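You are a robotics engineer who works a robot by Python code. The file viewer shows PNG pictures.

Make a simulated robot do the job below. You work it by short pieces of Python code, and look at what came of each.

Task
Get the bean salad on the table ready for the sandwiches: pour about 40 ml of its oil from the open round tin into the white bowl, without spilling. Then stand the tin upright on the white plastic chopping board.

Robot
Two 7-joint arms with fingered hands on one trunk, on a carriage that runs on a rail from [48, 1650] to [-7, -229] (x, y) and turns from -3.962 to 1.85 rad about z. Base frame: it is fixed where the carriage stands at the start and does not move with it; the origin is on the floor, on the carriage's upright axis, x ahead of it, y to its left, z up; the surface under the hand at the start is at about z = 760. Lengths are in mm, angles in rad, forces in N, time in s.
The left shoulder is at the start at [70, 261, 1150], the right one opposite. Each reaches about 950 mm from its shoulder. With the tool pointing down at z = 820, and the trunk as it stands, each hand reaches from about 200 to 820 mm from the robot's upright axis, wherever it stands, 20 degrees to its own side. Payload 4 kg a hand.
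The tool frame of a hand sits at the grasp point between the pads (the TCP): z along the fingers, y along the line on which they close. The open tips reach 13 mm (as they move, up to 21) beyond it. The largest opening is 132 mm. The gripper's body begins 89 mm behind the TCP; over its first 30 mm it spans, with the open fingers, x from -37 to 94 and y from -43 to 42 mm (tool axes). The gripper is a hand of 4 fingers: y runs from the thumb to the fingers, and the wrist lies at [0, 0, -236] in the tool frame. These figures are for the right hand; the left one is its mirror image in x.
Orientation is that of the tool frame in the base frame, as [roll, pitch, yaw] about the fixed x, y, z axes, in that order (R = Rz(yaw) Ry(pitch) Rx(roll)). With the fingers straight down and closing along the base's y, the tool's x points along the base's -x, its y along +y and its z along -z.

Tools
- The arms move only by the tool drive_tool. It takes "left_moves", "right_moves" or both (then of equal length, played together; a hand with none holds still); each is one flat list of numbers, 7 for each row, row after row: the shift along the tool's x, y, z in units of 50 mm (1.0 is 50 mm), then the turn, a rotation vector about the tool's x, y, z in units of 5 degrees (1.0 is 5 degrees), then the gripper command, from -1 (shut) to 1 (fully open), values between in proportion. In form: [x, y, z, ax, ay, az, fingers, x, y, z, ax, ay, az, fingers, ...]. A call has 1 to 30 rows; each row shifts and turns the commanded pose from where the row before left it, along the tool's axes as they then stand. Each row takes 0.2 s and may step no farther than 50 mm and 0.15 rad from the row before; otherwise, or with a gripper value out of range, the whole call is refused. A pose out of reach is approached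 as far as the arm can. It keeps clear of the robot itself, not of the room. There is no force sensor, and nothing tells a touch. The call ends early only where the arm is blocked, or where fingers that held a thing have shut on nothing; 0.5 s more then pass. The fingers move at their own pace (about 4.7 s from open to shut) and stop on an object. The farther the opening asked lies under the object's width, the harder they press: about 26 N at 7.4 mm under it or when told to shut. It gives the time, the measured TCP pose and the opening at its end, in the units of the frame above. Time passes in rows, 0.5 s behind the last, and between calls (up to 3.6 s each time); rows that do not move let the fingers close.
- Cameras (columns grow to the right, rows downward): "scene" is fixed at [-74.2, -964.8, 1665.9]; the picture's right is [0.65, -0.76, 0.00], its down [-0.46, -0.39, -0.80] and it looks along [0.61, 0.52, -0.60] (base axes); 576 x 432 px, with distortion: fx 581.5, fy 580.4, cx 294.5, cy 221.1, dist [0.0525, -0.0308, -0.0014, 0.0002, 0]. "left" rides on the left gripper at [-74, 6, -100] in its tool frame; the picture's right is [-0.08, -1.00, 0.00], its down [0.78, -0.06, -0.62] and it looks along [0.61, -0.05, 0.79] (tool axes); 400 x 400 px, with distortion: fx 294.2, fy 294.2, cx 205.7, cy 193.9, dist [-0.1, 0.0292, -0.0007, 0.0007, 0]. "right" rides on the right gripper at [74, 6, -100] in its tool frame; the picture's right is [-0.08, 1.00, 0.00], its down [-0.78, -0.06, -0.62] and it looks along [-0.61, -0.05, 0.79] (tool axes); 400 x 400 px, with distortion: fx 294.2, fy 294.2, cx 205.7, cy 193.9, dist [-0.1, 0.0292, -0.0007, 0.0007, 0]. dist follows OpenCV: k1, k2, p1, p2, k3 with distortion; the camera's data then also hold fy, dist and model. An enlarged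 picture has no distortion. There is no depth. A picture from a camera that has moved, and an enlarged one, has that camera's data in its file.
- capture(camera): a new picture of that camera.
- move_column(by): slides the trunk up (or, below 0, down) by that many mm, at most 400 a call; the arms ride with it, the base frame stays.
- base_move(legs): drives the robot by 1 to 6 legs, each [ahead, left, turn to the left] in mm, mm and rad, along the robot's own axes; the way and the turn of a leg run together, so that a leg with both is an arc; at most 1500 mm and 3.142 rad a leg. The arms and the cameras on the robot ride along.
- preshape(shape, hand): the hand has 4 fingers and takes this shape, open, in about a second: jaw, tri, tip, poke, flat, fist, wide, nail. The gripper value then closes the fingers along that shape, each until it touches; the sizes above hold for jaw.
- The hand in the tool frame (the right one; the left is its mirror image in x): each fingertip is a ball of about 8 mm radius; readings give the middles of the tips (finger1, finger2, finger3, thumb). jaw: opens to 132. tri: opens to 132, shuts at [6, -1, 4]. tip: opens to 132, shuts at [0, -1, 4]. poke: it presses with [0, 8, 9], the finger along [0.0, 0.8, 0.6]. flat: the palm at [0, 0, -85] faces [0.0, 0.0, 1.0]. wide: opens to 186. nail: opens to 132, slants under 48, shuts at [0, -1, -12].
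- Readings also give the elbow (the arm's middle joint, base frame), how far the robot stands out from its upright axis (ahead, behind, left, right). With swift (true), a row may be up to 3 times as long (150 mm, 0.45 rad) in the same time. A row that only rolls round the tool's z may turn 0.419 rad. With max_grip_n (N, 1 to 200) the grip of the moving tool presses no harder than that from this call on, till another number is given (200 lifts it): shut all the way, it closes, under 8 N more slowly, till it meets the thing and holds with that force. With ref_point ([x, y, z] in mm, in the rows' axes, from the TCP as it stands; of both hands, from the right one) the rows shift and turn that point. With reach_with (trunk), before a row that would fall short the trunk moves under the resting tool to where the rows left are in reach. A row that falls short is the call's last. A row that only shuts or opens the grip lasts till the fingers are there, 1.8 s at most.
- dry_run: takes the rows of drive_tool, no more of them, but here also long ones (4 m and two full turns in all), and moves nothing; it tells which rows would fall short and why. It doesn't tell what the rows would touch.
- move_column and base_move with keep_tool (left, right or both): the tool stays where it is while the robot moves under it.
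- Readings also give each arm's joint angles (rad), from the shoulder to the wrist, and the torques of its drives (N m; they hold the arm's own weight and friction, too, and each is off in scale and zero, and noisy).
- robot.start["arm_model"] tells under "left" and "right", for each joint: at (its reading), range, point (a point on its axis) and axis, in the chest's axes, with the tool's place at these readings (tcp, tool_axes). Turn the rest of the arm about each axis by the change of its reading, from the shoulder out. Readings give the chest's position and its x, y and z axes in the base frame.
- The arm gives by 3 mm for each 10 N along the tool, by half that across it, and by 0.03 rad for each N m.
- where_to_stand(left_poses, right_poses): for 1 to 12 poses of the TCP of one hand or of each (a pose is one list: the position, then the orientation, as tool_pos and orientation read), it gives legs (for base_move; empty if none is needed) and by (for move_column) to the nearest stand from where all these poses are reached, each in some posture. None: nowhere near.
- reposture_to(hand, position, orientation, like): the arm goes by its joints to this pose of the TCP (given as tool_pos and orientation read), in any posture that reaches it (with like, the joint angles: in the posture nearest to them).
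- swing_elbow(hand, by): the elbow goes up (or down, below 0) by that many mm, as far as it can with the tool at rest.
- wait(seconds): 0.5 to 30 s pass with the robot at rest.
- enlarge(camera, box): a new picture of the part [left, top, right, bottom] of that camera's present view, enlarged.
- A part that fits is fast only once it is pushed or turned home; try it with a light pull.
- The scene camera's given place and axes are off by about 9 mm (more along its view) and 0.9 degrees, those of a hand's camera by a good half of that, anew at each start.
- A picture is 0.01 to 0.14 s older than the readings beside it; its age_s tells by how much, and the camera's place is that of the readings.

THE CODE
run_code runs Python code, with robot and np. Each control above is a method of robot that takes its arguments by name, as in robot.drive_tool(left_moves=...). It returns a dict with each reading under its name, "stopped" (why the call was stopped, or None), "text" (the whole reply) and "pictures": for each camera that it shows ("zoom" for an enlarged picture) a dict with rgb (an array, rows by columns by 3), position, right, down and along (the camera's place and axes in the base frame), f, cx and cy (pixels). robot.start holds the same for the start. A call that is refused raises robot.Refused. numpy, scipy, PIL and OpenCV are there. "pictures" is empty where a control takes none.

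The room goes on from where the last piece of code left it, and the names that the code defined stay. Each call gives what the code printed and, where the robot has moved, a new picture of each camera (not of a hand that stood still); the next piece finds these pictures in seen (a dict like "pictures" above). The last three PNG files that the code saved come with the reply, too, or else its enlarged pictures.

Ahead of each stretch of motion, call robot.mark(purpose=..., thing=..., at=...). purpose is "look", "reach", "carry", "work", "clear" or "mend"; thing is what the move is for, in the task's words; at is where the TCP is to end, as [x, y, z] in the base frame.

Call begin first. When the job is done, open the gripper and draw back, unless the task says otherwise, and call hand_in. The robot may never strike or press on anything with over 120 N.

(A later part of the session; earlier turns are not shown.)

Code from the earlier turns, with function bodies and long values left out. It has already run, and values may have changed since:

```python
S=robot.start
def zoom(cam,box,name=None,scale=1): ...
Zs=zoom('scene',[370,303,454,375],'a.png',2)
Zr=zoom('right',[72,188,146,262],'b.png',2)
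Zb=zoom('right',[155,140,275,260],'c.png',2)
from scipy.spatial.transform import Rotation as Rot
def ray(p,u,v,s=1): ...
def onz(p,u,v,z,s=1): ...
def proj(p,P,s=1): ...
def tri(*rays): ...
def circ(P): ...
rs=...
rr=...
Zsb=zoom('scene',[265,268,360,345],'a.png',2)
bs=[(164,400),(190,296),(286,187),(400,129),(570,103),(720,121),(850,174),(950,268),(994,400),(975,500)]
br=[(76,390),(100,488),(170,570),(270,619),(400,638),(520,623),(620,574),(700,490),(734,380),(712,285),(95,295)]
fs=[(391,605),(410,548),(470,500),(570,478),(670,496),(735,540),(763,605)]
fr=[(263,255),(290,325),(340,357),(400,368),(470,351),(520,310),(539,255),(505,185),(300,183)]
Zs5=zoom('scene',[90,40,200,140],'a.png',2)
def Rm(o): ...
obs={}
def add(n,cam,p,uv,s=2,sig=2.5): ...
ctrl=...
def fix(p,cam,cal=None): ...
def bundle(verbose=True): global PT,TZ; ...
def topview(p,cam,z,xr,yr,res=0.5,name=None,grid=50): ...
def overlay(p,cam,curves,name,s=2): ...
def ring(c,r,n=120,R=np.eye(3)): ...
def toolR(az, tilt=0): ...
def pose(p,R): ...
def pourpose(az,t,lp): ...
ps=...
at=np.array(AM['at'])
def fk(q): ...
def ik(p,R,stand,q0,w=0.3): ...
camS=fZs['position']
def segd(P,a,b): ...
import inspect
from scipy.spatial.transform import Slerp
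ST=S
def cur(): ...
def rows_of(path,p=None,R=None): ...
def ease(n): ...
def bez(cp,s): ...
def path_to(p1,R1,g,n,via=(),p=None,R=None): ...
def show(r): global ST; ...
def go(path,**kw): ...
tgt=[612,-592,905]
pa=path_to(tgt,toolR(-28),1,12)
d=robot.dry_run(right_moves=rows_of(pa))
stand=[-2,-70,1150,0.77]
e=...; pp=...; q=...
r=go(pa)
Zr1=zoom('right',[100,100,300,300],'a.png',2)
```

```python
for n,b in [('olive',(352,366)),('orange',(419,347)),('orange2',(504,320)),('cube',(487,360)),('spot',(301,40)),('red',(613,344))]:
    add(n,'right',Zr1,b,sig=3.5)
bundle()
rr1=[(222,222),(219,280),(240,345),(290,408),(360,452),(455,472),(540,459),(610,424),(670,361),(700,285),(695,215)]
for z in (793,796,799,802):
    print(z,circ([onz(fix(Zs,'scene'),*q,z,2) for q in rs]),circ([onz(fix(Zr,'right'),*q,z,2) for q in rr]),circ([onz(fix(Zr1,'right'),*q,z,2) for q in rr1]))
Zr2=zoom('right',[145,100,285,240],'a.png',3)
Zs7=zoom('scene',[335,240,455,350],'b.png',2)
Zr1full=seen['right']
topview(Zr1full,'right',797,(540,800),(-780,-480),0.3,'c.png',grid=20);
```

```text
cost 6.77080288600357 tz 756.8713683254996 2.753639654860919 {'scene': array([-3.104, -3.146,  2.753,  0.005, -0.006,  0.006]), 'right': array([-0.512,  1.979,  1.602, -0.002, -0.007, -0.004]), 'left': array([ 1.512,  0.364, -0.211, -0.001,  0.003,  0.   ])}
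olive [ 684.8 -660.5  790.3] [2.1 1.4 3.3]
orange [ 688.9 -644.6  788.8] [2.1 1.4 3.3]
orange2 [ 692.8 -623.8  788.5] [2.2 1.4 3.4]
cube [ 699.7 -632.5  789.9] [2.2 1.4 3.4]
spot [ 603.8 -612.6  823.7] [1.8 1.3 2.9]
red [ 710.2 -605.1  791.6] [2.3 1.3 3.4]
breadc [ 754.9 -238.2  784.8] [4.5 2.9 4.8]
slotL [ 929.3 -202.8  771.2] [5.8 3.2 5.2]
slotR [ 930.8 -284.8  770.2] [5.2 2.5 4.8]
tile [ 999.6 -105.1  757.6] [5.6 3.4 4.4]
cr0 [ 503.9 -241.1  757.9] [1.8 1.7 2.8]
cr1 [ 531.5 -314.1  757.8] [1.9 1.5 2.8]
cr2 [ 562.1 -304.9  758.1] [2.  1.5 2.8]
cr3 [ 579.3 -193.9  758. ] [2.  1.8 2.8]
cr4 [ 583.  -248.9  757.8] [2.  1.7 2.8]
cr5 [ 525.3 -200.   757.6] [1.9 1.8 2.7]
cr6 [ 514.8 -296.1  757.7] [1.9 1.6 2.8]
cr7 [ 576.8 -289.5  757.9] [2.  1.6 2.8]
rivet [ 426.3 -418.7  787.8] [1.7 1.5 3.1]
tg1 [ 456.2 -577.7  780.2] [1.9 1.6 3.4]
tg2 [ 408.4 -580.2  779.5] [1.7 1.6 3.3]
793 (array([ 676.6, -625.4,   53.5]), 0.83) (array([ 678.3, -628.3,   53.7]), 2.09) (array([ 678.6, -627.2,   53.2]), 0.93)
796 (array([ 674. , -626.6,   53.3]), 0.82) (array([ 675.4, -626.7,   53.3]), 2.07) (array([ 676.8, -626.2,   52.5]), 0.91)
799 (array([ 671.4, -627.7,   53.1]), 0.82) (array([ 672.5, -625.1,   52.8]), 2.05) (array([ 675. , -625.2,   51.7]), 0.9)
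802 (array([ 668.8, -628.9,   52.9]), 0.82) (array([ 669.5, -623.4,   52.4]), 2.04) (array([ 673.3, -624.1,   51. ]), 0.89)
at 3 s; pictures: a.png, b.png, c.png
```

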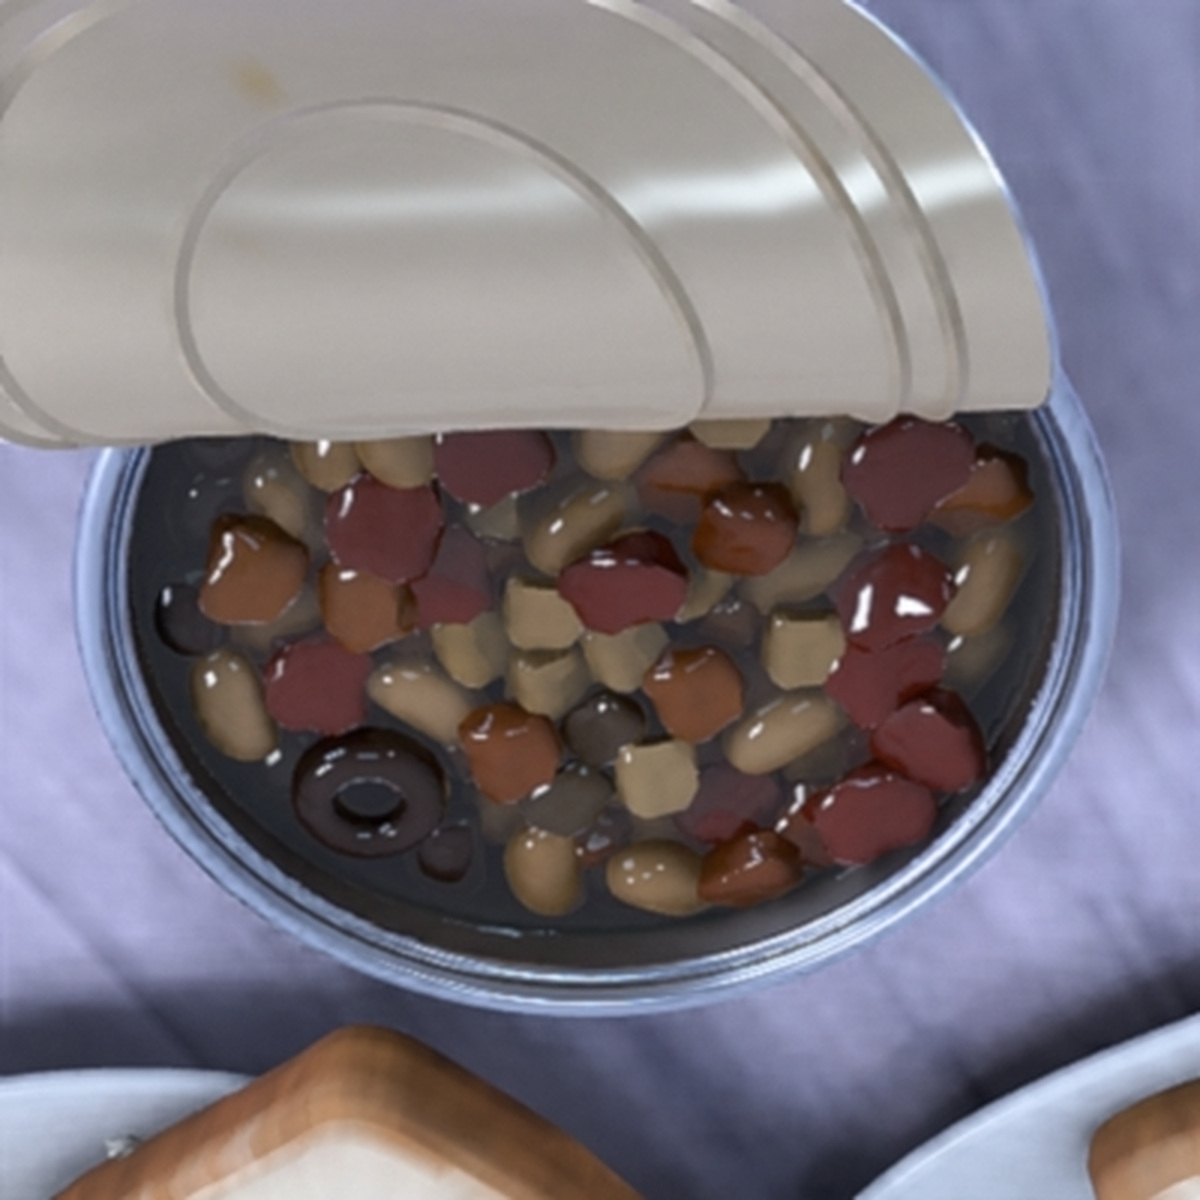

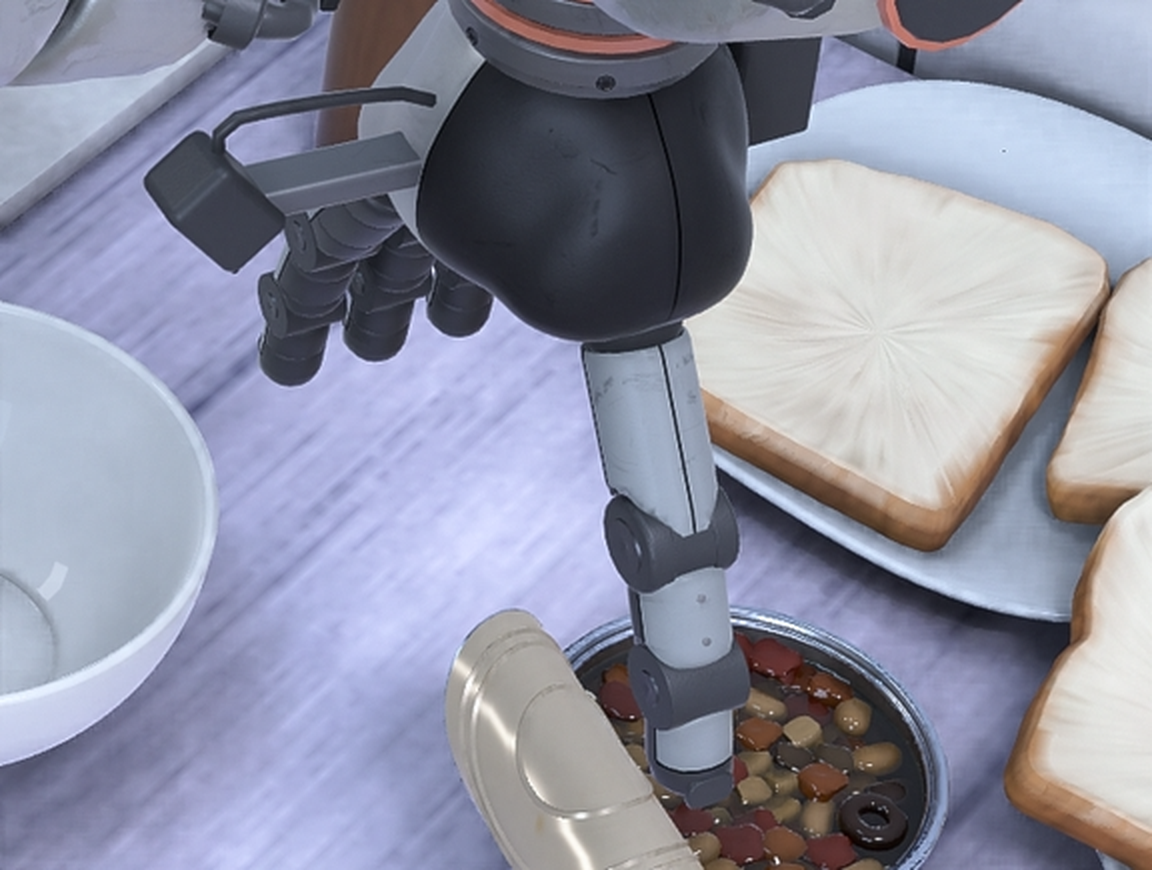

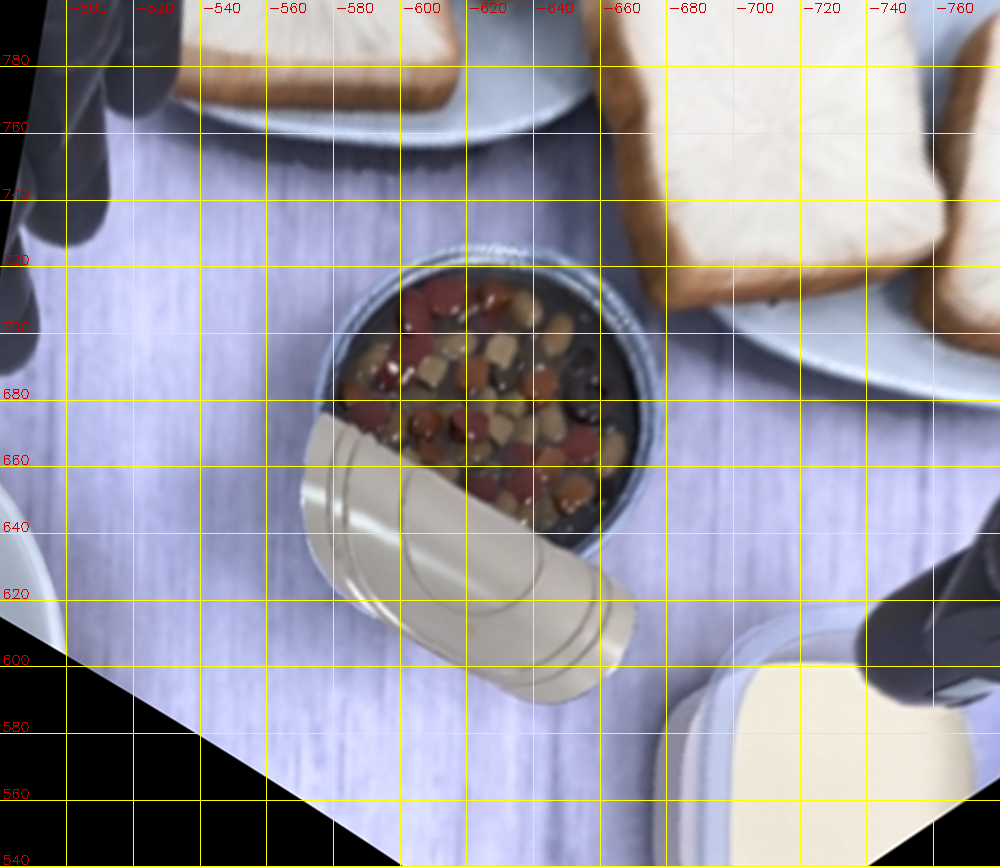

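```python
TR1=np.array(ST['right_fingertips'])@Rm(ST['right_orientation']).T+ST['right_tool_pos']
print(proj(fix(Zs7,'scene'),TR1,2))
Zbowl1=zoom('scene',[265,272,361,344],'a.png',2)
robot.mark(purpose='reach',thing='open round tin',at=[675.5,-626,785])
r=robot.base_move(legs=[[-2,-70,0.77]],keep_tool='right');show(r);print(r['text'])
```

```text
[[294.952 351.616]
 [378.285 325.661]
 [460.92  303.268]
 [696.598 751.685]]
stopped None
time 5.6
right_tool_pos [616.1, -591.7, 906.3]
right_orientation [-3.139, 0.004, 2.659]
right_finger_gap 131.9
right_fingertips [[22.9, 74.1, 5.0], [0.1, 74.4, 4.7], [-22.5, 74.1, 4.9], [-0.2, -74.9, 4.0]]
right_joint angles [-0.534, 1.843, 0.122, 1.169, -1.176, 1.285, 1.927]
right_joint torques [15.78, 25.55, 10.31, -2.62, 0.61, 0.0, 0.0]
right_elbow [296.4, -587.0, 1225.1]
robot x, y, heading [-0.7, -24.8, 0.239]
chest position [-0.3, -21.7, 1149.4]
time: 5.6
left_tool_pos: [548.6, 78.2, 1153.6]
left_orientation: [-3.141, 0.0, -2.896]
left_finger_gap: 131.7
left_shape: jaw
left_fingertips: [[-23.1, 73.9, 4.9], [0.9, 73.4, 4.8], [22.8, 74.5, 4.9], [-0.5, -75.7, 4.3]]
left_joint angles: [1.841, 0.024, -1.276, 0.991, -1.497, 1.969, -0.55]
left_joint torques: [22.85, 3.01, 6.25, -1.16, 0.43, -0.04, -0.11]
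left_elbow: [355.2, 312.3, 1256.3]
right_tool_pos: [616.1, -591.7, 906.3]
right_orientation: [-3.139, 0.004, 2.659]
right_finger_gap: 131.9
right_shape: jaw
right_fingertips: [[22.9, 74.1, 5.0], [0.1, 74.4, 4.7], [-22.5, 74.1, 4.9], [-0.2, -74.9, 4.0]]
right_joint angles: [-0.534, 1.843, 0.122, 1.169, -1.176, 1.285, 1.927]
right_joint torques: [15.78, 25.55, 10.31, -2.62, 0.61, 0.0, 0.0]
right_elbow: [296.4, -587.0, 1225.1]
trunk travel left (down, up): [-628.0, 312.0]
robot x, y, heading: [-0.7, -24.8, 0.239]
stands out: [665.0, 230.0, 1846.0, 810.0]
chest position: [-0.3, -21.7, 1149.4]
chest axes: [[0.9706, 0.2408, 0.0003], [-0.2408, 0.9706, 0.0], [-0.0003, -0.0001, 1.0]]
cut short: leg 1
at 6 s; pictures: scene, left, a.png
```

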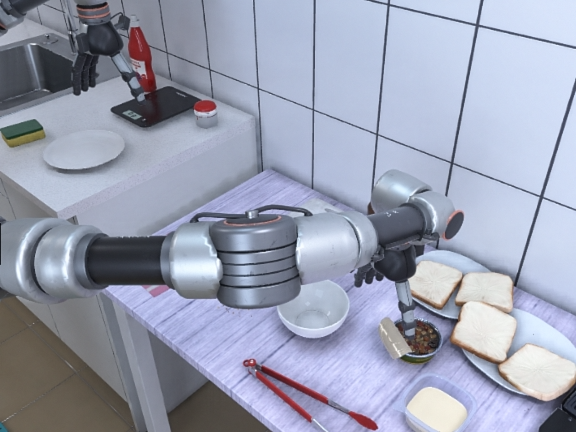

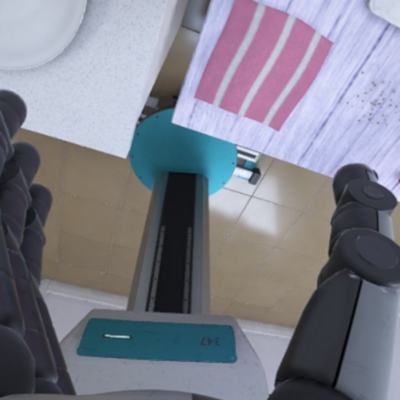

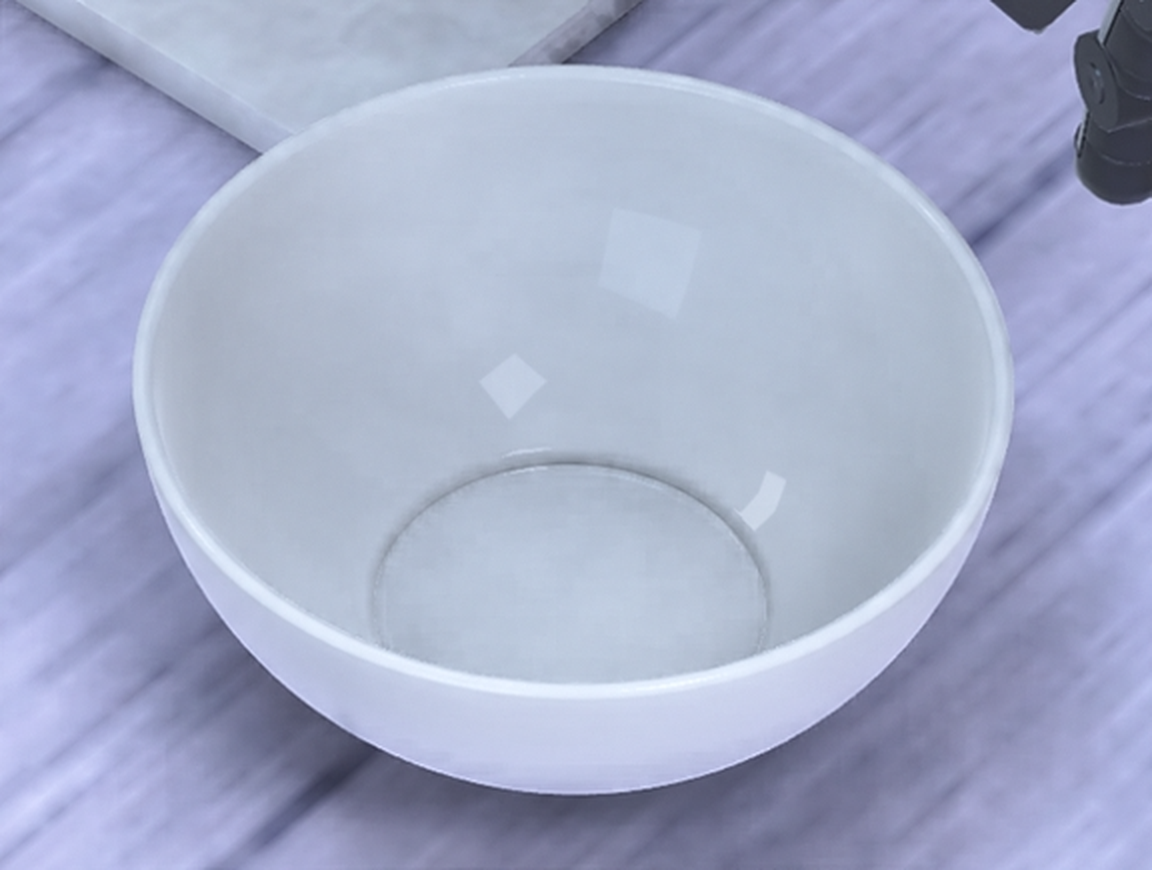

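```python
r=robot.base_move(legs=[[0,0,0.53]],keep_tool='right');show(r);print(r['text'][-300:])
```

```text
stopped None
time 6.6
right_tool_pos [617.3, -591.1, 906.2]
right_orientation [3.141, 0.003, 2.66]
right_finger_gap 131.9
right_fingertips [[22.9, 74.1, 5.0], [0.1, 74.4, 4.7], [-22.5, 74.1, 4.9], [-0.2, -74.9, 4.0]]
right_joint angles [-0.255, 1.73, -0.021, 1.183, -1.319, 1.372, 1.95]
right_joint torques [13.48, 29.16, 11.67, -1.77, 0.59, 0.03, 0.11]
right_elbow [289.3, -590.6, 1198.9]
robot x, y, heading [-2.4, -16.6, 0.296]
chest position [-0.1, -21.5, 1149.4]
 [289.3, -590.6, 1198.9]
trunk travel left (down, up): [-628.0, 312.0]
robot x, y, heading: [-2.4, -16.6, 0.296]
stands out: [705.0, 247.0, 1826.0, 830.0]
chest position: [-0.1, -21.5, 1149.4]
chest axes: [[0.9584, 0.2855, 0.0001], [-0.2855, 0.9584, -0.0001], [-0.0002, 0.0001, 1.0]]
cut short: leg 1
at 7 s; pictures: scene, left
```

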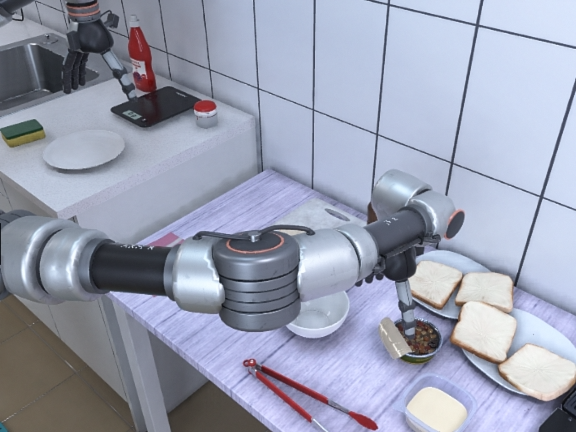

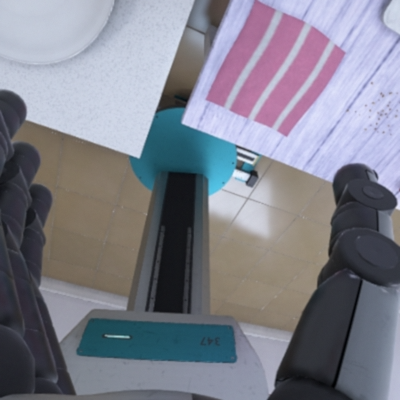

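```python
def stand_now():
    c=ST['chest position'];a=ST['chest axes'][0];return np.array([*c,np.arctan2(a[1],a[0])])
def sim(path,q,stand,label='',every=False):
    me=0;md=0
    for p_,R_,_ in path:
        q2,e,pp=ik(p_,R_,stand,q);me=max(me,e);md=max(md,np.abs(q2-q).max());q=q2
        if every: print('      ',q,round(e,1))
    arm=[pp[i]*(1-s)+pp[i+1]*s for i in range(1,6) for s in np.linspace(0,1,8)]
    print(label,q,'err',round(me,1),'maxdq',round(md,2),'elbow',pp[3].round(),'los',round(min(segd(a,camS,np.array([594,-431,775])) for a in arm)))
    return q
for dz in (0,-100):
    print('dz',dz)
    st=stand_now();q=np.array(ST['right_joint angles'])
    G=np.array([675.5,-626,785]);RG=toolR(-28)
    if dz==0:
        q=sim(path_to(G,RG,1,20,via=[[676,-626,905],[676,-626,880]]),q,st,'grasp')
    else:
        q=sim(path_to(G-[0,0,dz],RG,1,20),q,st,'above');st[2]+=dz
    P0,R0=pourpose(-40,0,[585,-420,885])
    q=sim(path_to(P0,R0,-1,20,via=[G+[0,0,130],G+[-30,60,110]],p=G,R=RG),q,st,'bowl')
    q=sim([(*pourpose(-40,t,[585,-420,885-t*.7]),-1) for t in range(0,26,5)],q,st,'25')
    q=sim([(*pourpose(-40,t,[585,-420,885-t*.7]),-1) for t in range(25,56,5)],q,st,'55')
    q=sim([(*pourpose(-40,t,[585,-420,885-t*.7]),-1) for t in range(55,-1,-5)],q,st,'0')
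    for turn in (0.5,0.7):
        Rz=Rot.from_euler('z',turn).as_matrix();st2=st.copy();st2[3]+=turn
        P1=Rz@(P0-st[:3])+st[:3];R1=Rz@R0
        sim(path_to([878,-235,797],toolR(-15),-1,25,via=[[878,-235,880]],p=P1,R=R1),q,st2,f'place {turn} from {P1.round()}')
pa=path_to(G,RG,1,12,via=[[676,-626,905],[676,-626,880]])
print(robot.dry_run(right_moves=rows_of(pa))['text'])
```

```text
dz 0
grasp [-1.122  2.145 -0.291  0.921 -0.113  0.882  1.399] err 5.9 maxdq 0.29 elbow [ 413. -502. 1207.] los 154
bowl [-0.525  2.536 -0.535  1.962 -0.401  0.446  2.153] err 4.8 maxdq 0.1 elbow [ 371. -419. 1393.] los 195
25 [-0.644  2.348 -0.418  1.631 -0.228  1.015  1.944] err 0.0 maxdq 0.12 elbow [ 387. -465. 1334.] los 187
55 [-1.116  2.285 -0.212  1.119  0.02   1.697  1.753] err 0.0 maxdq 0.12 elbow [ 442. -460. 1227.] los 184
0 [-0.525  2.536 -0.535  1.962 -0.401  0.446  2.153] err 0.0 maxdq 0.12 elbow [ 371. -419. 1393.] los 195
place 0.5 from [652. -80. 871.] [-1.097  2.134 -0.297  0.908 -0.138  0.915  1.675] err 0.0 maxdq 0.08 elbow [ 591. -251. 1210.] los 397
place 0.7 from [651.  51. 871.] [-0.549  1.877 -0.745  0.967 -0.317  0.898  1.684] err 0.0 maxdq 0.08 elbow [ 596. -248. 1216.] los 400
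dz -100
above [-0.924  1.931  0.238  0.812 -0.891  1.245  1.685] err 0.0 maxdq 0.05 elbow [ 363. -547. 1208.] los 122
bowl [-0.07   1.912 -0.068  1.834 -1.272  1.354  2.789] err 0.0 maxdq 0.11 elbow [ 280. -578. 1170.] los 82
25 [-0.382  1.906  0.082  1.523 -0.875  1.542  2.482] err 0.0 maxdq 0.08 elbow [ 314. -566. 1154.] los 73
55 [-0.918  2.033  0.207  1.111 -0.386  1.889  2.139] err 0.0 maxdq 0.1 elbow [ 385. -524. 1129.] los 94
0 [-0.07   1.913 -0.068  1.834 -1.271  1.353  2.789] err 0.0 maxdq 0.1 elbow [ 280. -577. 1170.] los 82
place 0.5 from [652. -80. 871.] [-0.833  1.919  0.179  0.839 -0.913  1.261  1.964] err 0.0 maxdq 0.08 elbow [ 565. -317. 1116.] los 290
place 0.7 from [651.  51. 871.] [ 0.41   1.784 -0.933  0.914 -1.087  1.304  1.961] err 0.0 maxdq 0.1 elbow [ 563. -313. 1107.] los 287
every row is in reach
right fingertips at the last pose, as now bent (base frame): [[691.0, -549.0, 781.0], [711.0, -560.0, 781.0], [731.0, -571.0, 781.0], [641.0, -691.0, 781.0]]
at 7 s; pictures: scene
```

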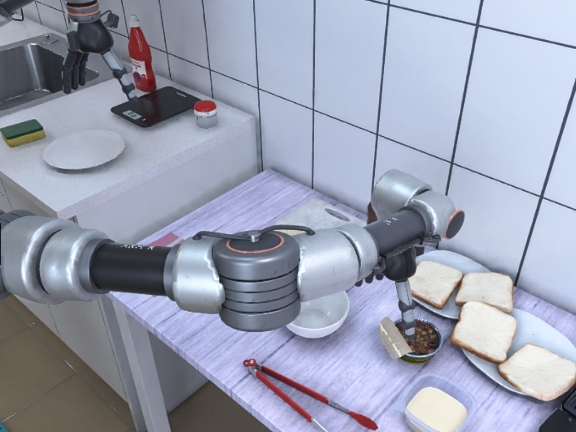

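```python
def onplane(p,u,v,s,P0,n):
    o,d=ray(p,u,v,s);return o+d*((np.array(P0)-o)@n)/(d@n)
f5=fix(Zs5,'scene');pl=np.array(S['left_tool_pos']);Rl=Rm(S['left_orientation'])
for uv,x in [((697,468),547),((767,608),548),((830,695),557),((640,268),557),((299,350),524),((300,468),525),((339,541),534)]:
    print(uv,(Rl.T@(onplane(f5,*uv,2,[x,0,0],np.array([1,0,0]))-pl)).round(1))
for dz in (-40,-60):
    print('dz',dz)
    st=stand_now();q=np.array(ST['right_joint angles'])
    G=np.array([675.5,-626,788]);RG=toolR(-28)
    q=sim(path_to(G-[0,0,dz],RG,1,20,via=[[670,-623,900]]),q,st,'above');st[2]+=dz
    P0,R0=pourpose(-40,0,[585,-420,885])
    q=sim(path_to(P0,R0,-1,20,via=[G+[0,0,130],G+[-30,60,110]],p=G,R=RG),q,st,'bowl')
    q=sim([(*pourpose(-40,t,[585,-420,885-t*.7]),-1) for t in range(0,26,5)],q,st,'25')
    q=sim([(*pourpose(-40,t,[585,-420,885-t*.7]),-1) for t in range(25,56,5)],q,st,'55')
    q=sim([(*pourpose(-40,t,[585,-420,885-t*.7]),-1) for t in range(55,-1,-5)],q,st,'0')
    for turn in (0.4,0.5):
        Rz=Rot.from_euler('z',turn).as_matrix();st2=st.copy();st2[3]+=turn
        P1=Rz@(P0-st[:3])+st[:3];R1=Rz@R0
        sim(path_to([878,-235,800],toolR(-15),-1,25,via=[[878,-235,880]],p=P1,R=R1),q,st2,f'place {turn} from {P1.round()}')
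```

```text
(697, 468) [ 10.  -53.2 -46.1]
(767, 608) [  9.  -69.5 -17.4]
(830, 695) [ -0.1 -75.6   5.4]
(640, 268) [  0.1 -29.8 -82.6]
(299, 350) [ 33.1  58.3 -50.6]
(300, 468) [ 32.1  69.7 -18.2]
(339, 541) [23.  74.2  4.8]
dz -40
above [-1.122  1.941  0.281  0.789 -0.782  1.133  1.646] err 0.0 maxdq 0.07 elbow [ 376. -541. 1184.] los 111
bowl [-0.204  1.899 -0.086  1.845 -1.325  1.206  2.807] err 0.0 maxdq 0.1 elbow [ 295. -575. 1218.] los 102
25 [-0.527  1.889  0.095  1.527 -0.887  1.415  2.44 ] err 0.0 maxdq 0.09 elbow [ 326. -565. 1197.] los 99
55 [-1.089  2.047  0.241  1.08  -0.359  1.805  2.054] err 0.0 maxdq 0.1 elbow [ 399. -517. 1165.] los 125
0 [-0.205  1.899 -0.086  1.845 -1.325  1.205  2.807] err 0.0 maxdq 0.1 elbow [ 295. -575. 1218.] los 102
place 0.4 from [ 643. -145.  871.] [-1.122  2.219 -0.104  0.825 -0.295  1.039  1.774] err 0.0 maxdq 0.11 elbow [ 575. -273. 1178.] los 356
place 0.5 from [652. -80. 871.] [-1.026  1.924  0.219  0.825 -0.812  1.144  1.929] err 0.0 maxdq 0.08 elbow [ 574. -307. 1153.] los 323
dz -60
above [-1.048  1.934  0.266  0.801 -0.826  1.172  1.663] err 0.0 maxdq 0.06 elbow [ 371. -544. 1193.] los 115
bowl [-0.15   1.896 -0.083  1.845 -1.313  1.262  2.803] err 0.0 maxdq 0.1 elbow [ 289. -577. 1200.] los 93
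25 [-0.473  1.891  0.09   1.528 -0.888  1.46   2.457] err 0.0 maxdq 0.09 elbow [ 321. -566. 1182.] los 89
55 [-1.029  2.039  0.229  1.094 -0.372  1.832  2.084] err 0.0 maxdq 0.1 elbow [ 394. -520. 1153.] los 114
0 [-0.15   1.897 -0.084  1.845 -1.312  1.261  2.802] err 0.0 maxdq 0.1 elbow [ 289. -577. 1200.] los 93
place 0.4 from [ 643. -145.  871.] [-1.122  2.119  0.19   0.775 -0.624  1.15   1.888] err 0.0 maxdq 0.08 elbow [ 569. -299. 1148.] los 322
place 0.5 from [652. -80. 871.] [-0.954  1.92   0.204  0.833 -0.853  1.185  1.944] err 0.0 maxdq 0.08 elbow [ 571. -311. 1142.] los 312
at 7 s; pictures: none, as the robot has not moved
```

```python
G=np.array([675.5,-625.7,792]);RG=toolR(-28)
pa=path_to(G,RG,1,10,via=[[674,-625,903],[675.5,-625.7,870]])
P0,R0=pourpose(-40,0,[585,-420,885])
rest=path_to(P0,R0,1,10,via=[G+[0,0,130],G+[-30,60,110]],p=G,R=RG)+[(*pourpose(-40,t,[585,-420,885-t*.7]),1) for t in range(10,61,10)]
d=robot.dry_run(right_moves=rows_of(pa+rest));print(d['text'])
if d['text'].startswith('every row'):
    robot.mark(purpose='reach',thing='open round tin',at=G.tolist())
    r=go(pa)
    Zs8=zoom('scene',[355,270,475,380],'a.png',2)
    Zr8=zoom('right',[30,90,370,400],'b.png',3)
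```

```text
every row is in reach
right fingertips at the last pose, as now bent (base frame): [[592.0, -328.0, 900.0], [601.0, -335.0, 880.0], [609.0, -343.0, 860.0], [505.0, -450.0, 880.0]]
stopped None
time 9.7
right_tool_pos [676.8, -625.1, 792.8]
right_orientation [3.141, -0.002, 2.65]
right_finger_gap 131.9
right_fingertips [[22.9, 74.1, 5.0], [0.1, 74.4, 4.7], [-22.5, 74.1, 4.9], [-0.2, -74.9, 4.0]]
right_joint angles [-1.166, 2.119, -0.19, 0.846, -0.195, 0.944, 1.442]
right_joint torques [21.66, 12.31, 2.13, -6.27, 0.43, 0.06, 0.05]
right_elbow [408.7, -505.6, 1196.8]
robot x, y, heading [-2.4, -16.6, 0.294]
chest position [-0.8, -21.3, 1151.3]
at 10 s; pictures: scene, right, a.png, b.png
```

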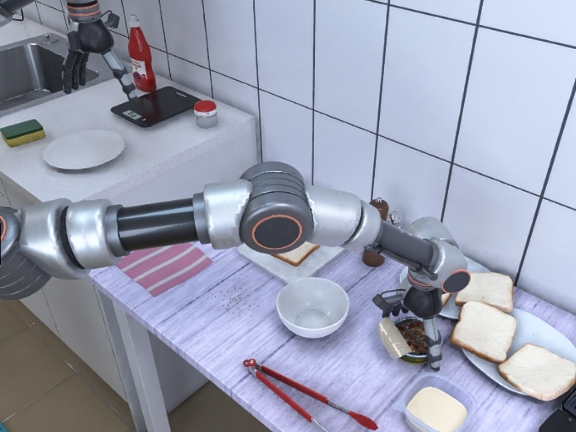

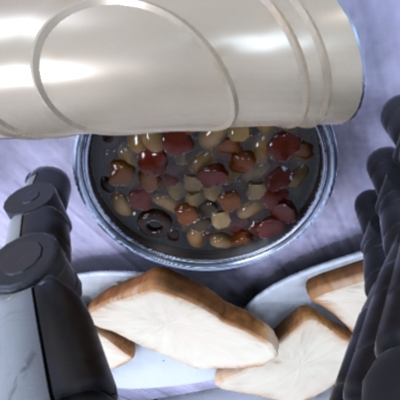

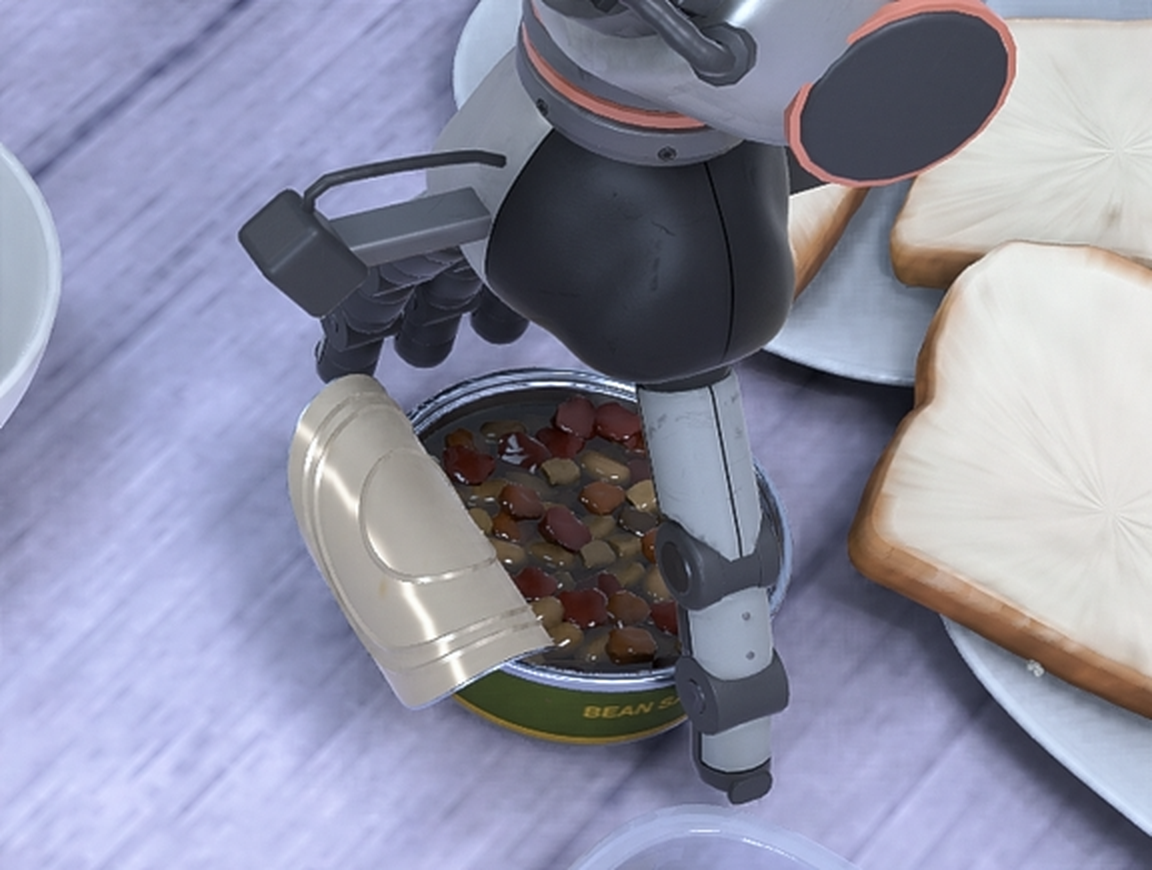

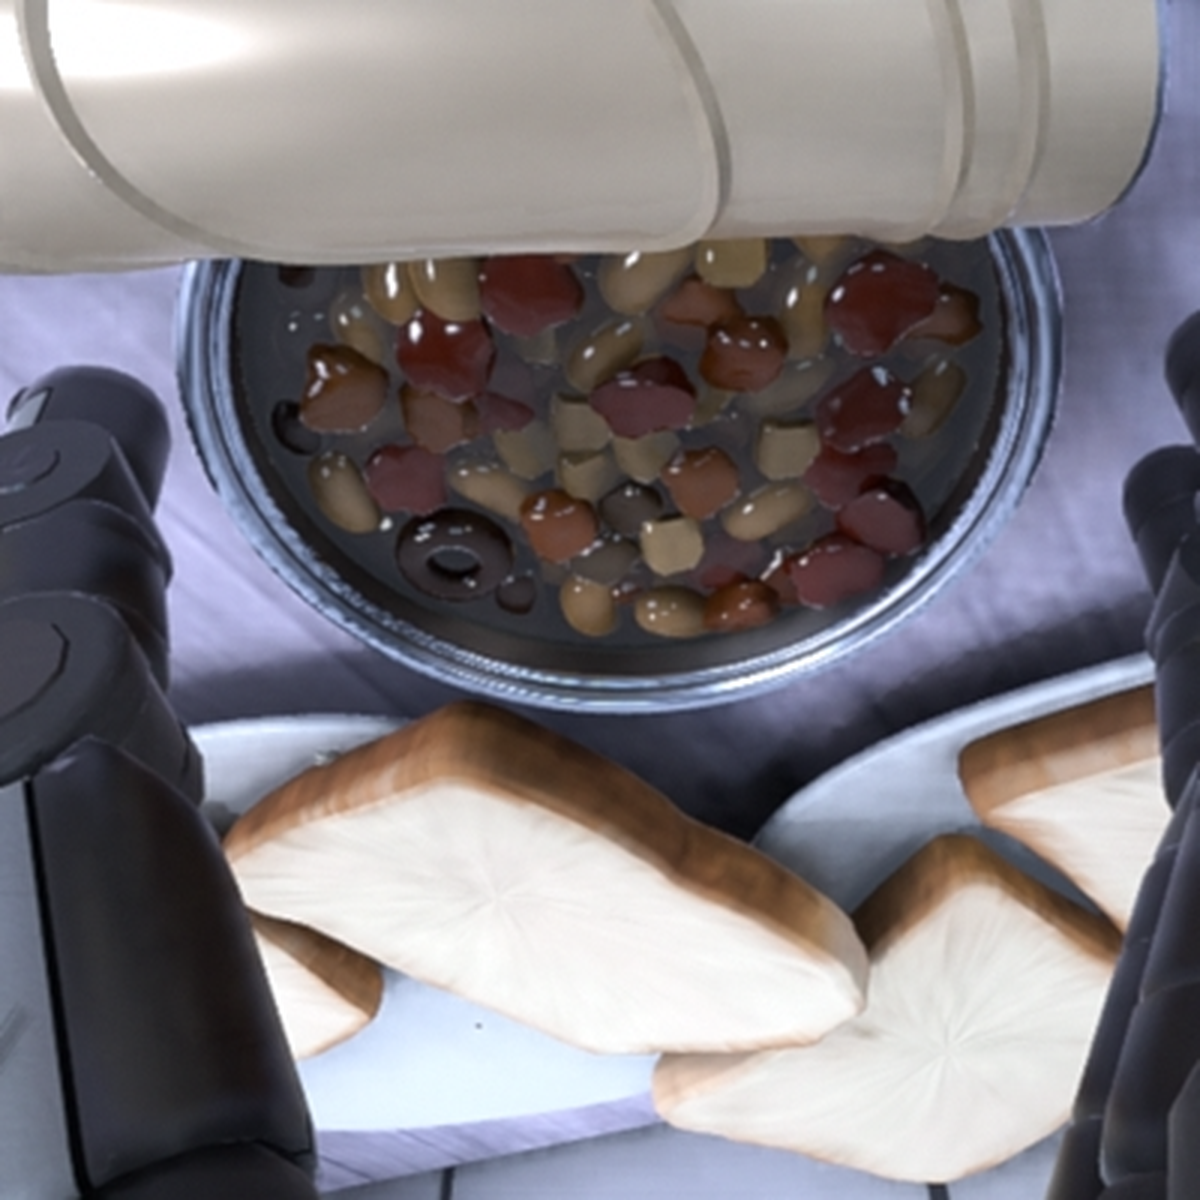

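```python
for n,b in [('olive',(453,556)),('orange',(558,524)),('orange2',(701,481)),('cube',(672,543)),('red',(881,515))]:
    add(n,'right',Zr8,b,s=3,sig=6)
TR2=np.array(ST['right_fingertips'])@Rm(ST['right_orientation']).T+ST['right_tool_pos']
ctrl+= [('scene',Zs7,(291,354),2,4,TR1[0]),('scene',Zs7,(376,330),2,4,TR1[1]),('scene',Zs7,(459,306),2,4,TR1[2]),('scene',Zs8,(423,340),2,4,TR2[1]),('scene',Zs8,(498,317),2,4,TR2[2])]
add('b1','scene',Zs8,(1111,516),sig=3);add('b1','right',Zr8,(497,902),3,5);add('b1','right',Zr1,(355,647),2,3)
add('b2','scene',Zs8,(1118,151),sig=3);add('b2','right',Zr8,(947,1052),3,5);add('b2','right',Zr1,(699,786),2,3)
add('dot','scene',Zs8,(1034,668),sig=3);add('dot','right',Zr1,(241,531),2,3)
print(proj(fix(Zs8,'scene'),TR2,2))
for n in ('b1','b2'): print(n,tri(*[ray(fix(p,c),*uv,s) for c,p,uv,s,_ in obs[n]]))
```

```text
[[349.684 361.808]
 [425.934 336.798]
 [501.638 315.122]
 [737.339 754.503]]
b1 (array([ 776.6, -723.5,  782.6]), [1.5, 0.8, 1.3])
b2 (array([ 897. , -665.7,  785.6]), [0.4, 0.3, 0.1])
at 10 s; pictures: none, as the robot has not moved
```

```python
bundle()
rr8=[(187,270),(175,360),(194,460),(255,560),(350,639),(450,688),(600,714),(720,705),(830,667),(930,597),(1015,500),(1060,400),(1063,310),(1045,235)]
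for z in (793,795,797,799,802):
    print(z,circ([onz(fix(Zs,'scene'),*q,z,2) for q in rs]),circ([onz(fix(Zr1,'right'),*q,z,2) for q in rr1]),circ([onz(fix(Zr8,'right'),*q,z,3) for q in rr8]))
for z in (820,825,830):
    print(z,circ([onz(fix(Zsb,'scene'),*q,z,2) for q in bs]),circ([onz(fix(Zb,'right'),*q,z,2) for q in br]))
for z in (760,765,770):
    print(z,circ([onz(fix(Zsb,'scene'),*q,z,2) for q in fs]),circ([onz(fix(Zb,'right'),*q,z,2) for q in fr]))
```

```text
cost 12.731656229046724 tz 756.7005457491617 2.1071303320126478 {'scene': array([-3.451, -4.767,  1.803,  0.004, -0.005,  0.004]), 'right': array([-1.361,  3.895,  0.701,  0.   , -0.006, -0.005]), 'left': array([ 1.207,  0.449, -0.901, -0.   ,  0.004, -0.   ])}
olive [ 685.1 -661.3  791.2] [1.8 0.9 2.2]
orange [ 689.1 -645.4  789.8] [1.8 0.9 2.2]
orange2 [ 693.1 -624.6  789.4] [1.9 0.9 2.3]
cube [ 699.9 -633.3  790.8] [1.9 0.9 2.2]
spot [ 603.8 -613.5  825. ] [1.6 0.9 2.1]
red [ 710.4 -605.8  792.4] [2.  0.9 2.3]
breadc [ 755.3 -238.7  785.1] [4.3 2.8 4.2]
slotL [ 930.1 -203.   771. ] [5.4 3.1 4.3]
slotR [ 931.5 -285.1  770.2] [4.8 2.5 3.9]
tile [1000.5 -105.1  757.2] [5.1 3.3 3.6]
cr0 [ 504.4 -241.3  757.8] [1.5 1.6 2.1]
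cr1 [ 532.1 -314.5  757.6] [1.5 1.5 2.2]
cr2 [ 562.7 -305.3  757.9] [1.6 1.5 2.2]
cr3 [ 579.9 -194.   757.8] [1.7 1.7 2.1]
cr4 [ 583.6 -249.1  757.7] [1.7 1.6 2.1]
cr5 [ 525.8 -200.1  757.4] [1.5 1.7 2.1]
cr6 [ 515.3 -296.5  757.6] [1.5 1.5 2.2]
cr7 [ 577.5 -289.8  757.7] [1.6 1.5 2.1]
rivet [ 426.5 -419.6  788.6] [1.4 1.4 2.7]
tg1 [ 456.3 -578.6  781.4] [1.7 1.3 2.9]
tg2 [ 408.4 -581.3  780.8] [1.5 1.3 2.8]
b1 [ 776.4 -724.4  784. ] [2.1 1.  2.1]
b2 [ 897.3 -666.6  786.6] [2.7 1.  2.2]
dot [ 725.6 -730.1  775.3] [2.  0.9 2.3]
793 (array([ 677.9, -625.8,   53.5]), 0.82) (array([ 679.3, -628.6,   53.6]), 0.91) (array([ 679.2, -629.3,   55. ]), 1.48)
795 (array([ 676.2, -626.5,   53.4]), 0.81) (array([ 678.1, -627.9,   53.1]), 0.91) (array([ 678. , -628.5,   53.8]), 1.45)
797 (array([ 674.5, -627.3,   53.3]), 0.81) (array([ 676.9, -627.2,   52.6]), 0.9) (array([ 676.7, -627.6,   52.7]), 1.42)
799 (array([ 672.8, -628.1,   53.2]), 0.81) (array([ 675.8, -626.6,   52.1]), 0.89) (array([ 675.5, -626.8,   51.6]), 1.39)
802 (array([ 670.2, -629.2,   53. ]), 0.81) (array([ 674. , -625.6,   51.3]), 0.88) (array([ 673.6, -625.5,   50. ]), 1.34)
820 (array([ 601.1, -428.2,   75.4]), 0.46) (array([ 601.1, -433.1,   77. ]), 0.77)
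825 (array([ 597.1, -431.4,   75. ]), 0.46) (array([ 597. , -433. ,   75.9]), 0.76)
830 (array([ 593.2, -434.5,   74.5]), 0.46) (array([ 592.9, -432.8,   74.8]), 0.75)
760 (array([ 601.3, -428.2,   35.1]), 0.34) (array([ 600.8, -432.6,   35.3]), 0.51)
765 (array([ 597.6, -431.1,   34.9]), 0.34) (array([ 597.3, -432.5,   34.9]), 0.5)
770 (array([ 593.9, -434.1,   34.7]), 0.34) (array([ 593.8, -432.4,   34.4]), 0.5)
at 10 s; pictures: none, as the robot has not moved
```

```python
robot.mark(purpose='reach',thing='open round tin',at=ST['right_tool_pos'])
r=robot.drive_tool(right_moves=[0,0,0,0,0,0,-1],max_grip_n=18);show(r)
Zs9=zoom('scene',[355,270,475,380],'a.png',2)
Zr9=zoom('right',[30,90,370,400],'b.png',3)
```

```text
stopped None
time 12.8
right_tool_pos [676.6, -625.1, 792.4]
right_orientation [3.139, -0.002, 2.65]
right_finger_gap 82.3
right_fingertips [[22.8, 46.7, 4.6], [0.1, 51.3, 4.8], [-23.1, 46.2, 4.6], [0.5, -57.7, 2.8]]
right_joint angles [-1.166, 2.119, -0.188, 0.846, -0.195, 0.944, 1.44]
right_joint torques [22.16, 12.15, 2.67, -5.66, 0.51, 0.12, 0.1]
right_elbow [411.7, -505.9, 1196.4]
robot x, y, heading [-2.4, -16.6, 0.294]
chest position [-0.9, -21.4, 1151.2]
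at 13 s; pictures: scene, right, a.png, b.png
```

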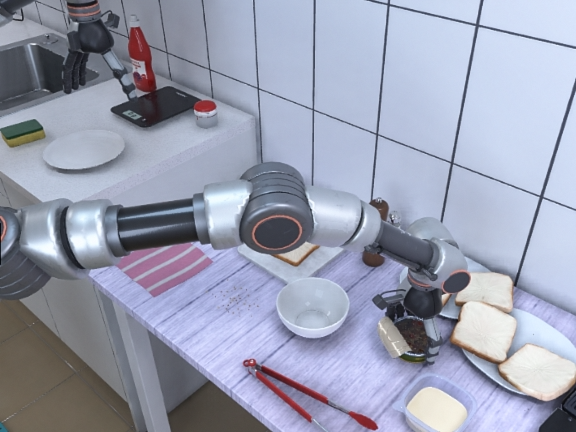

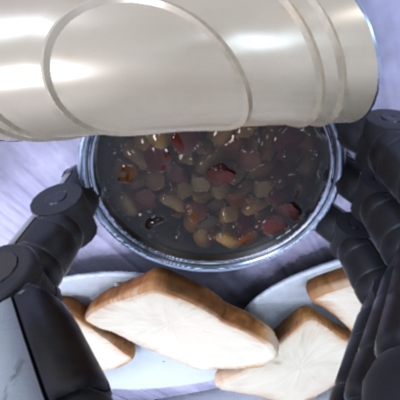

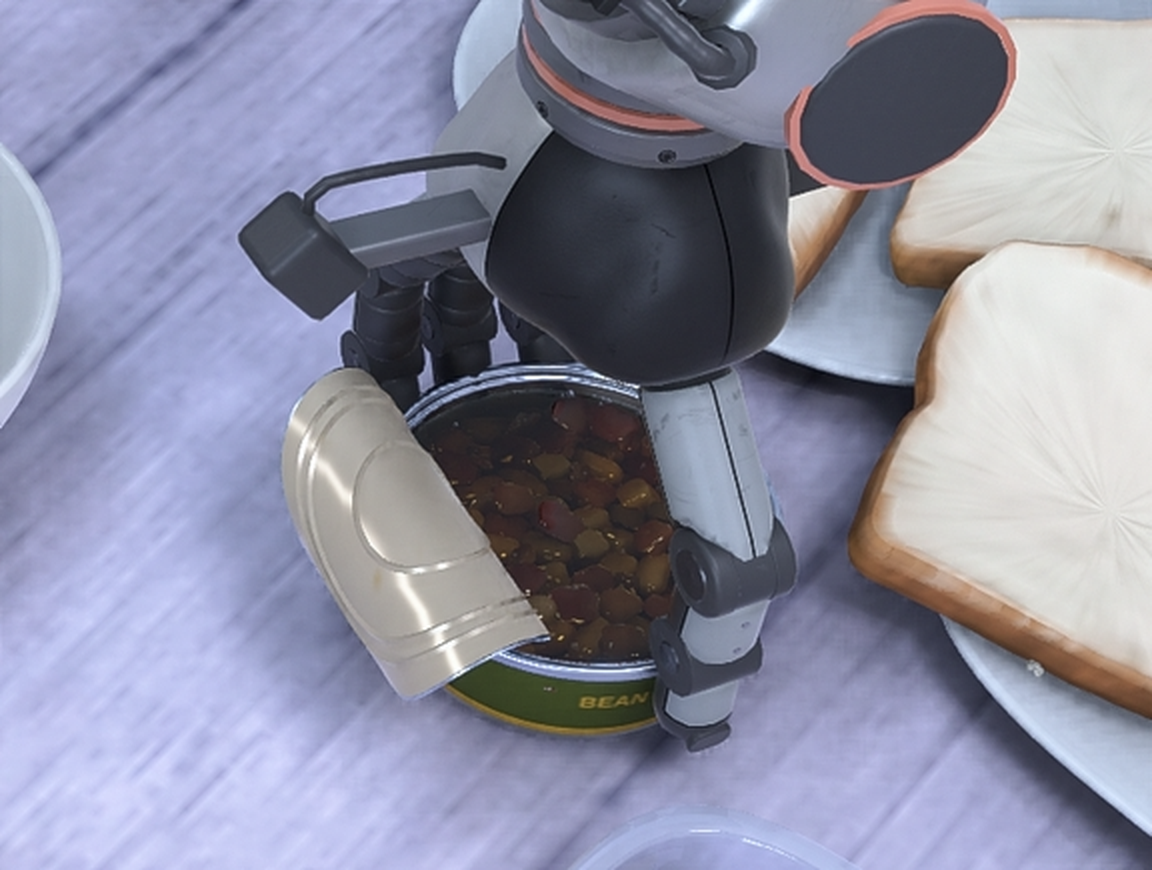

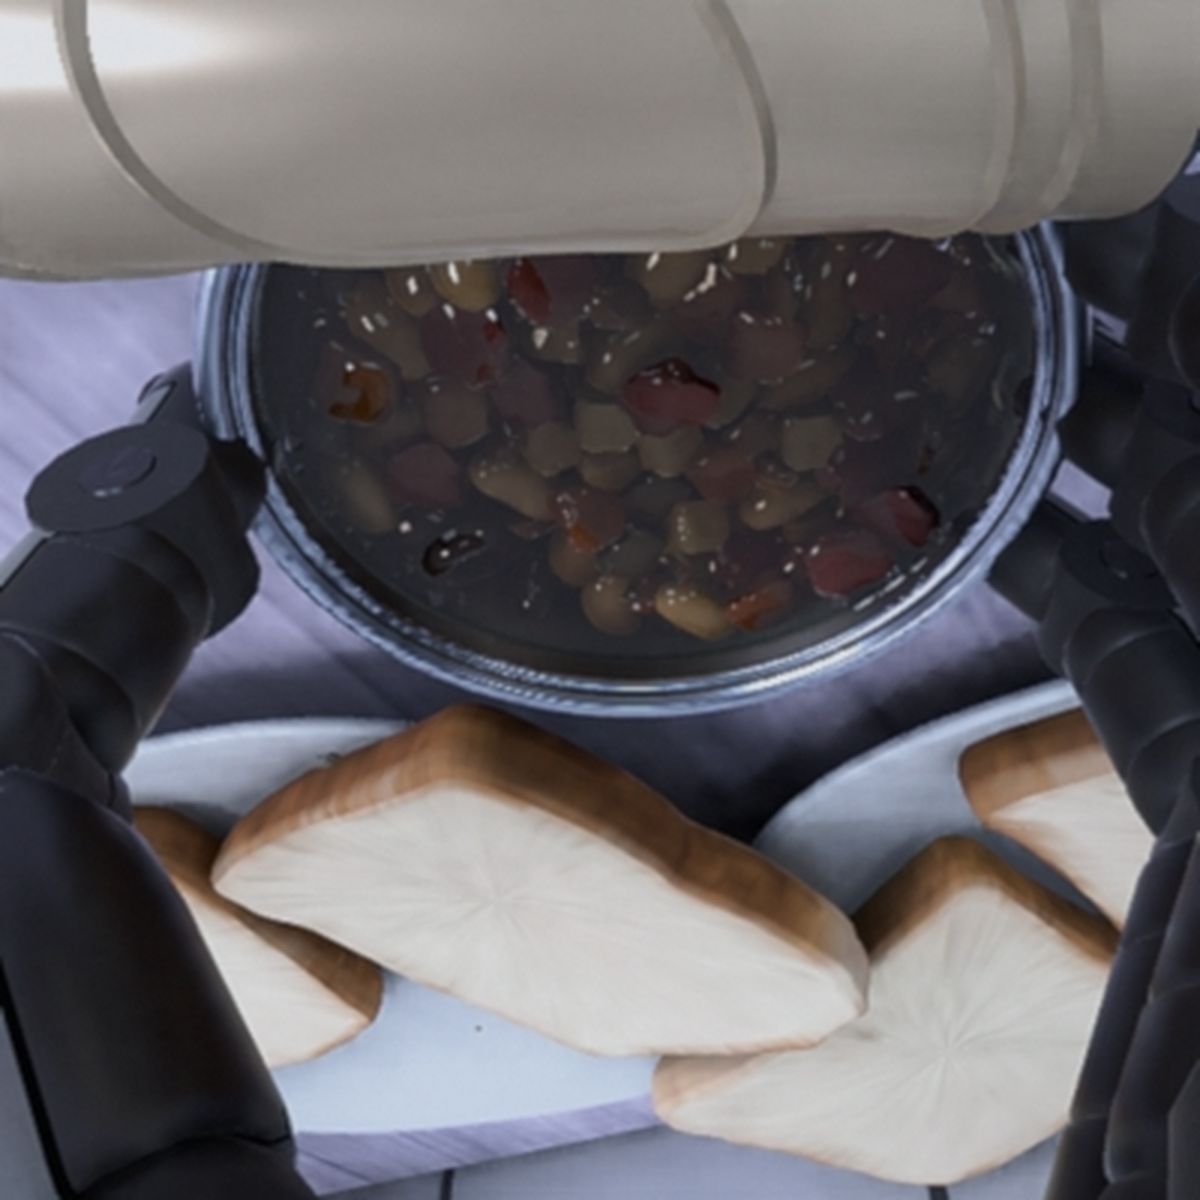

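```python
Zs10=zoom('scene',[370,303,454,375],'a.png',2)
Zr10=zoom('right',[110,130,310,290],'b.png',3)
rr9=[(205,275),(195,370),(212,440),(275,565),(350,633),(470,692),(620,717),(740,707),(850,667),(950,597),(1035,500),(1079,330),(1062,240)]
for z in (795,797,799,802): print(z,circ([onz(fix(Zr9,'right'),*q,z,3) for q in rr9]))
print(robot.capture(camera='right')['text'][:200])
```

```text
795 (array([ 679.4, -627. ,   53.5]), 1.18)
797 (array([ 678.1, -626.2,   52.4]), 1.15)
799 (array([ 676.8, -625.4,   51.3]), 1.13)
802 (array([ 674.8, -624.2,   49.6]), 1.09)
taken
at 13 s; pictures: a.png, b.png
```

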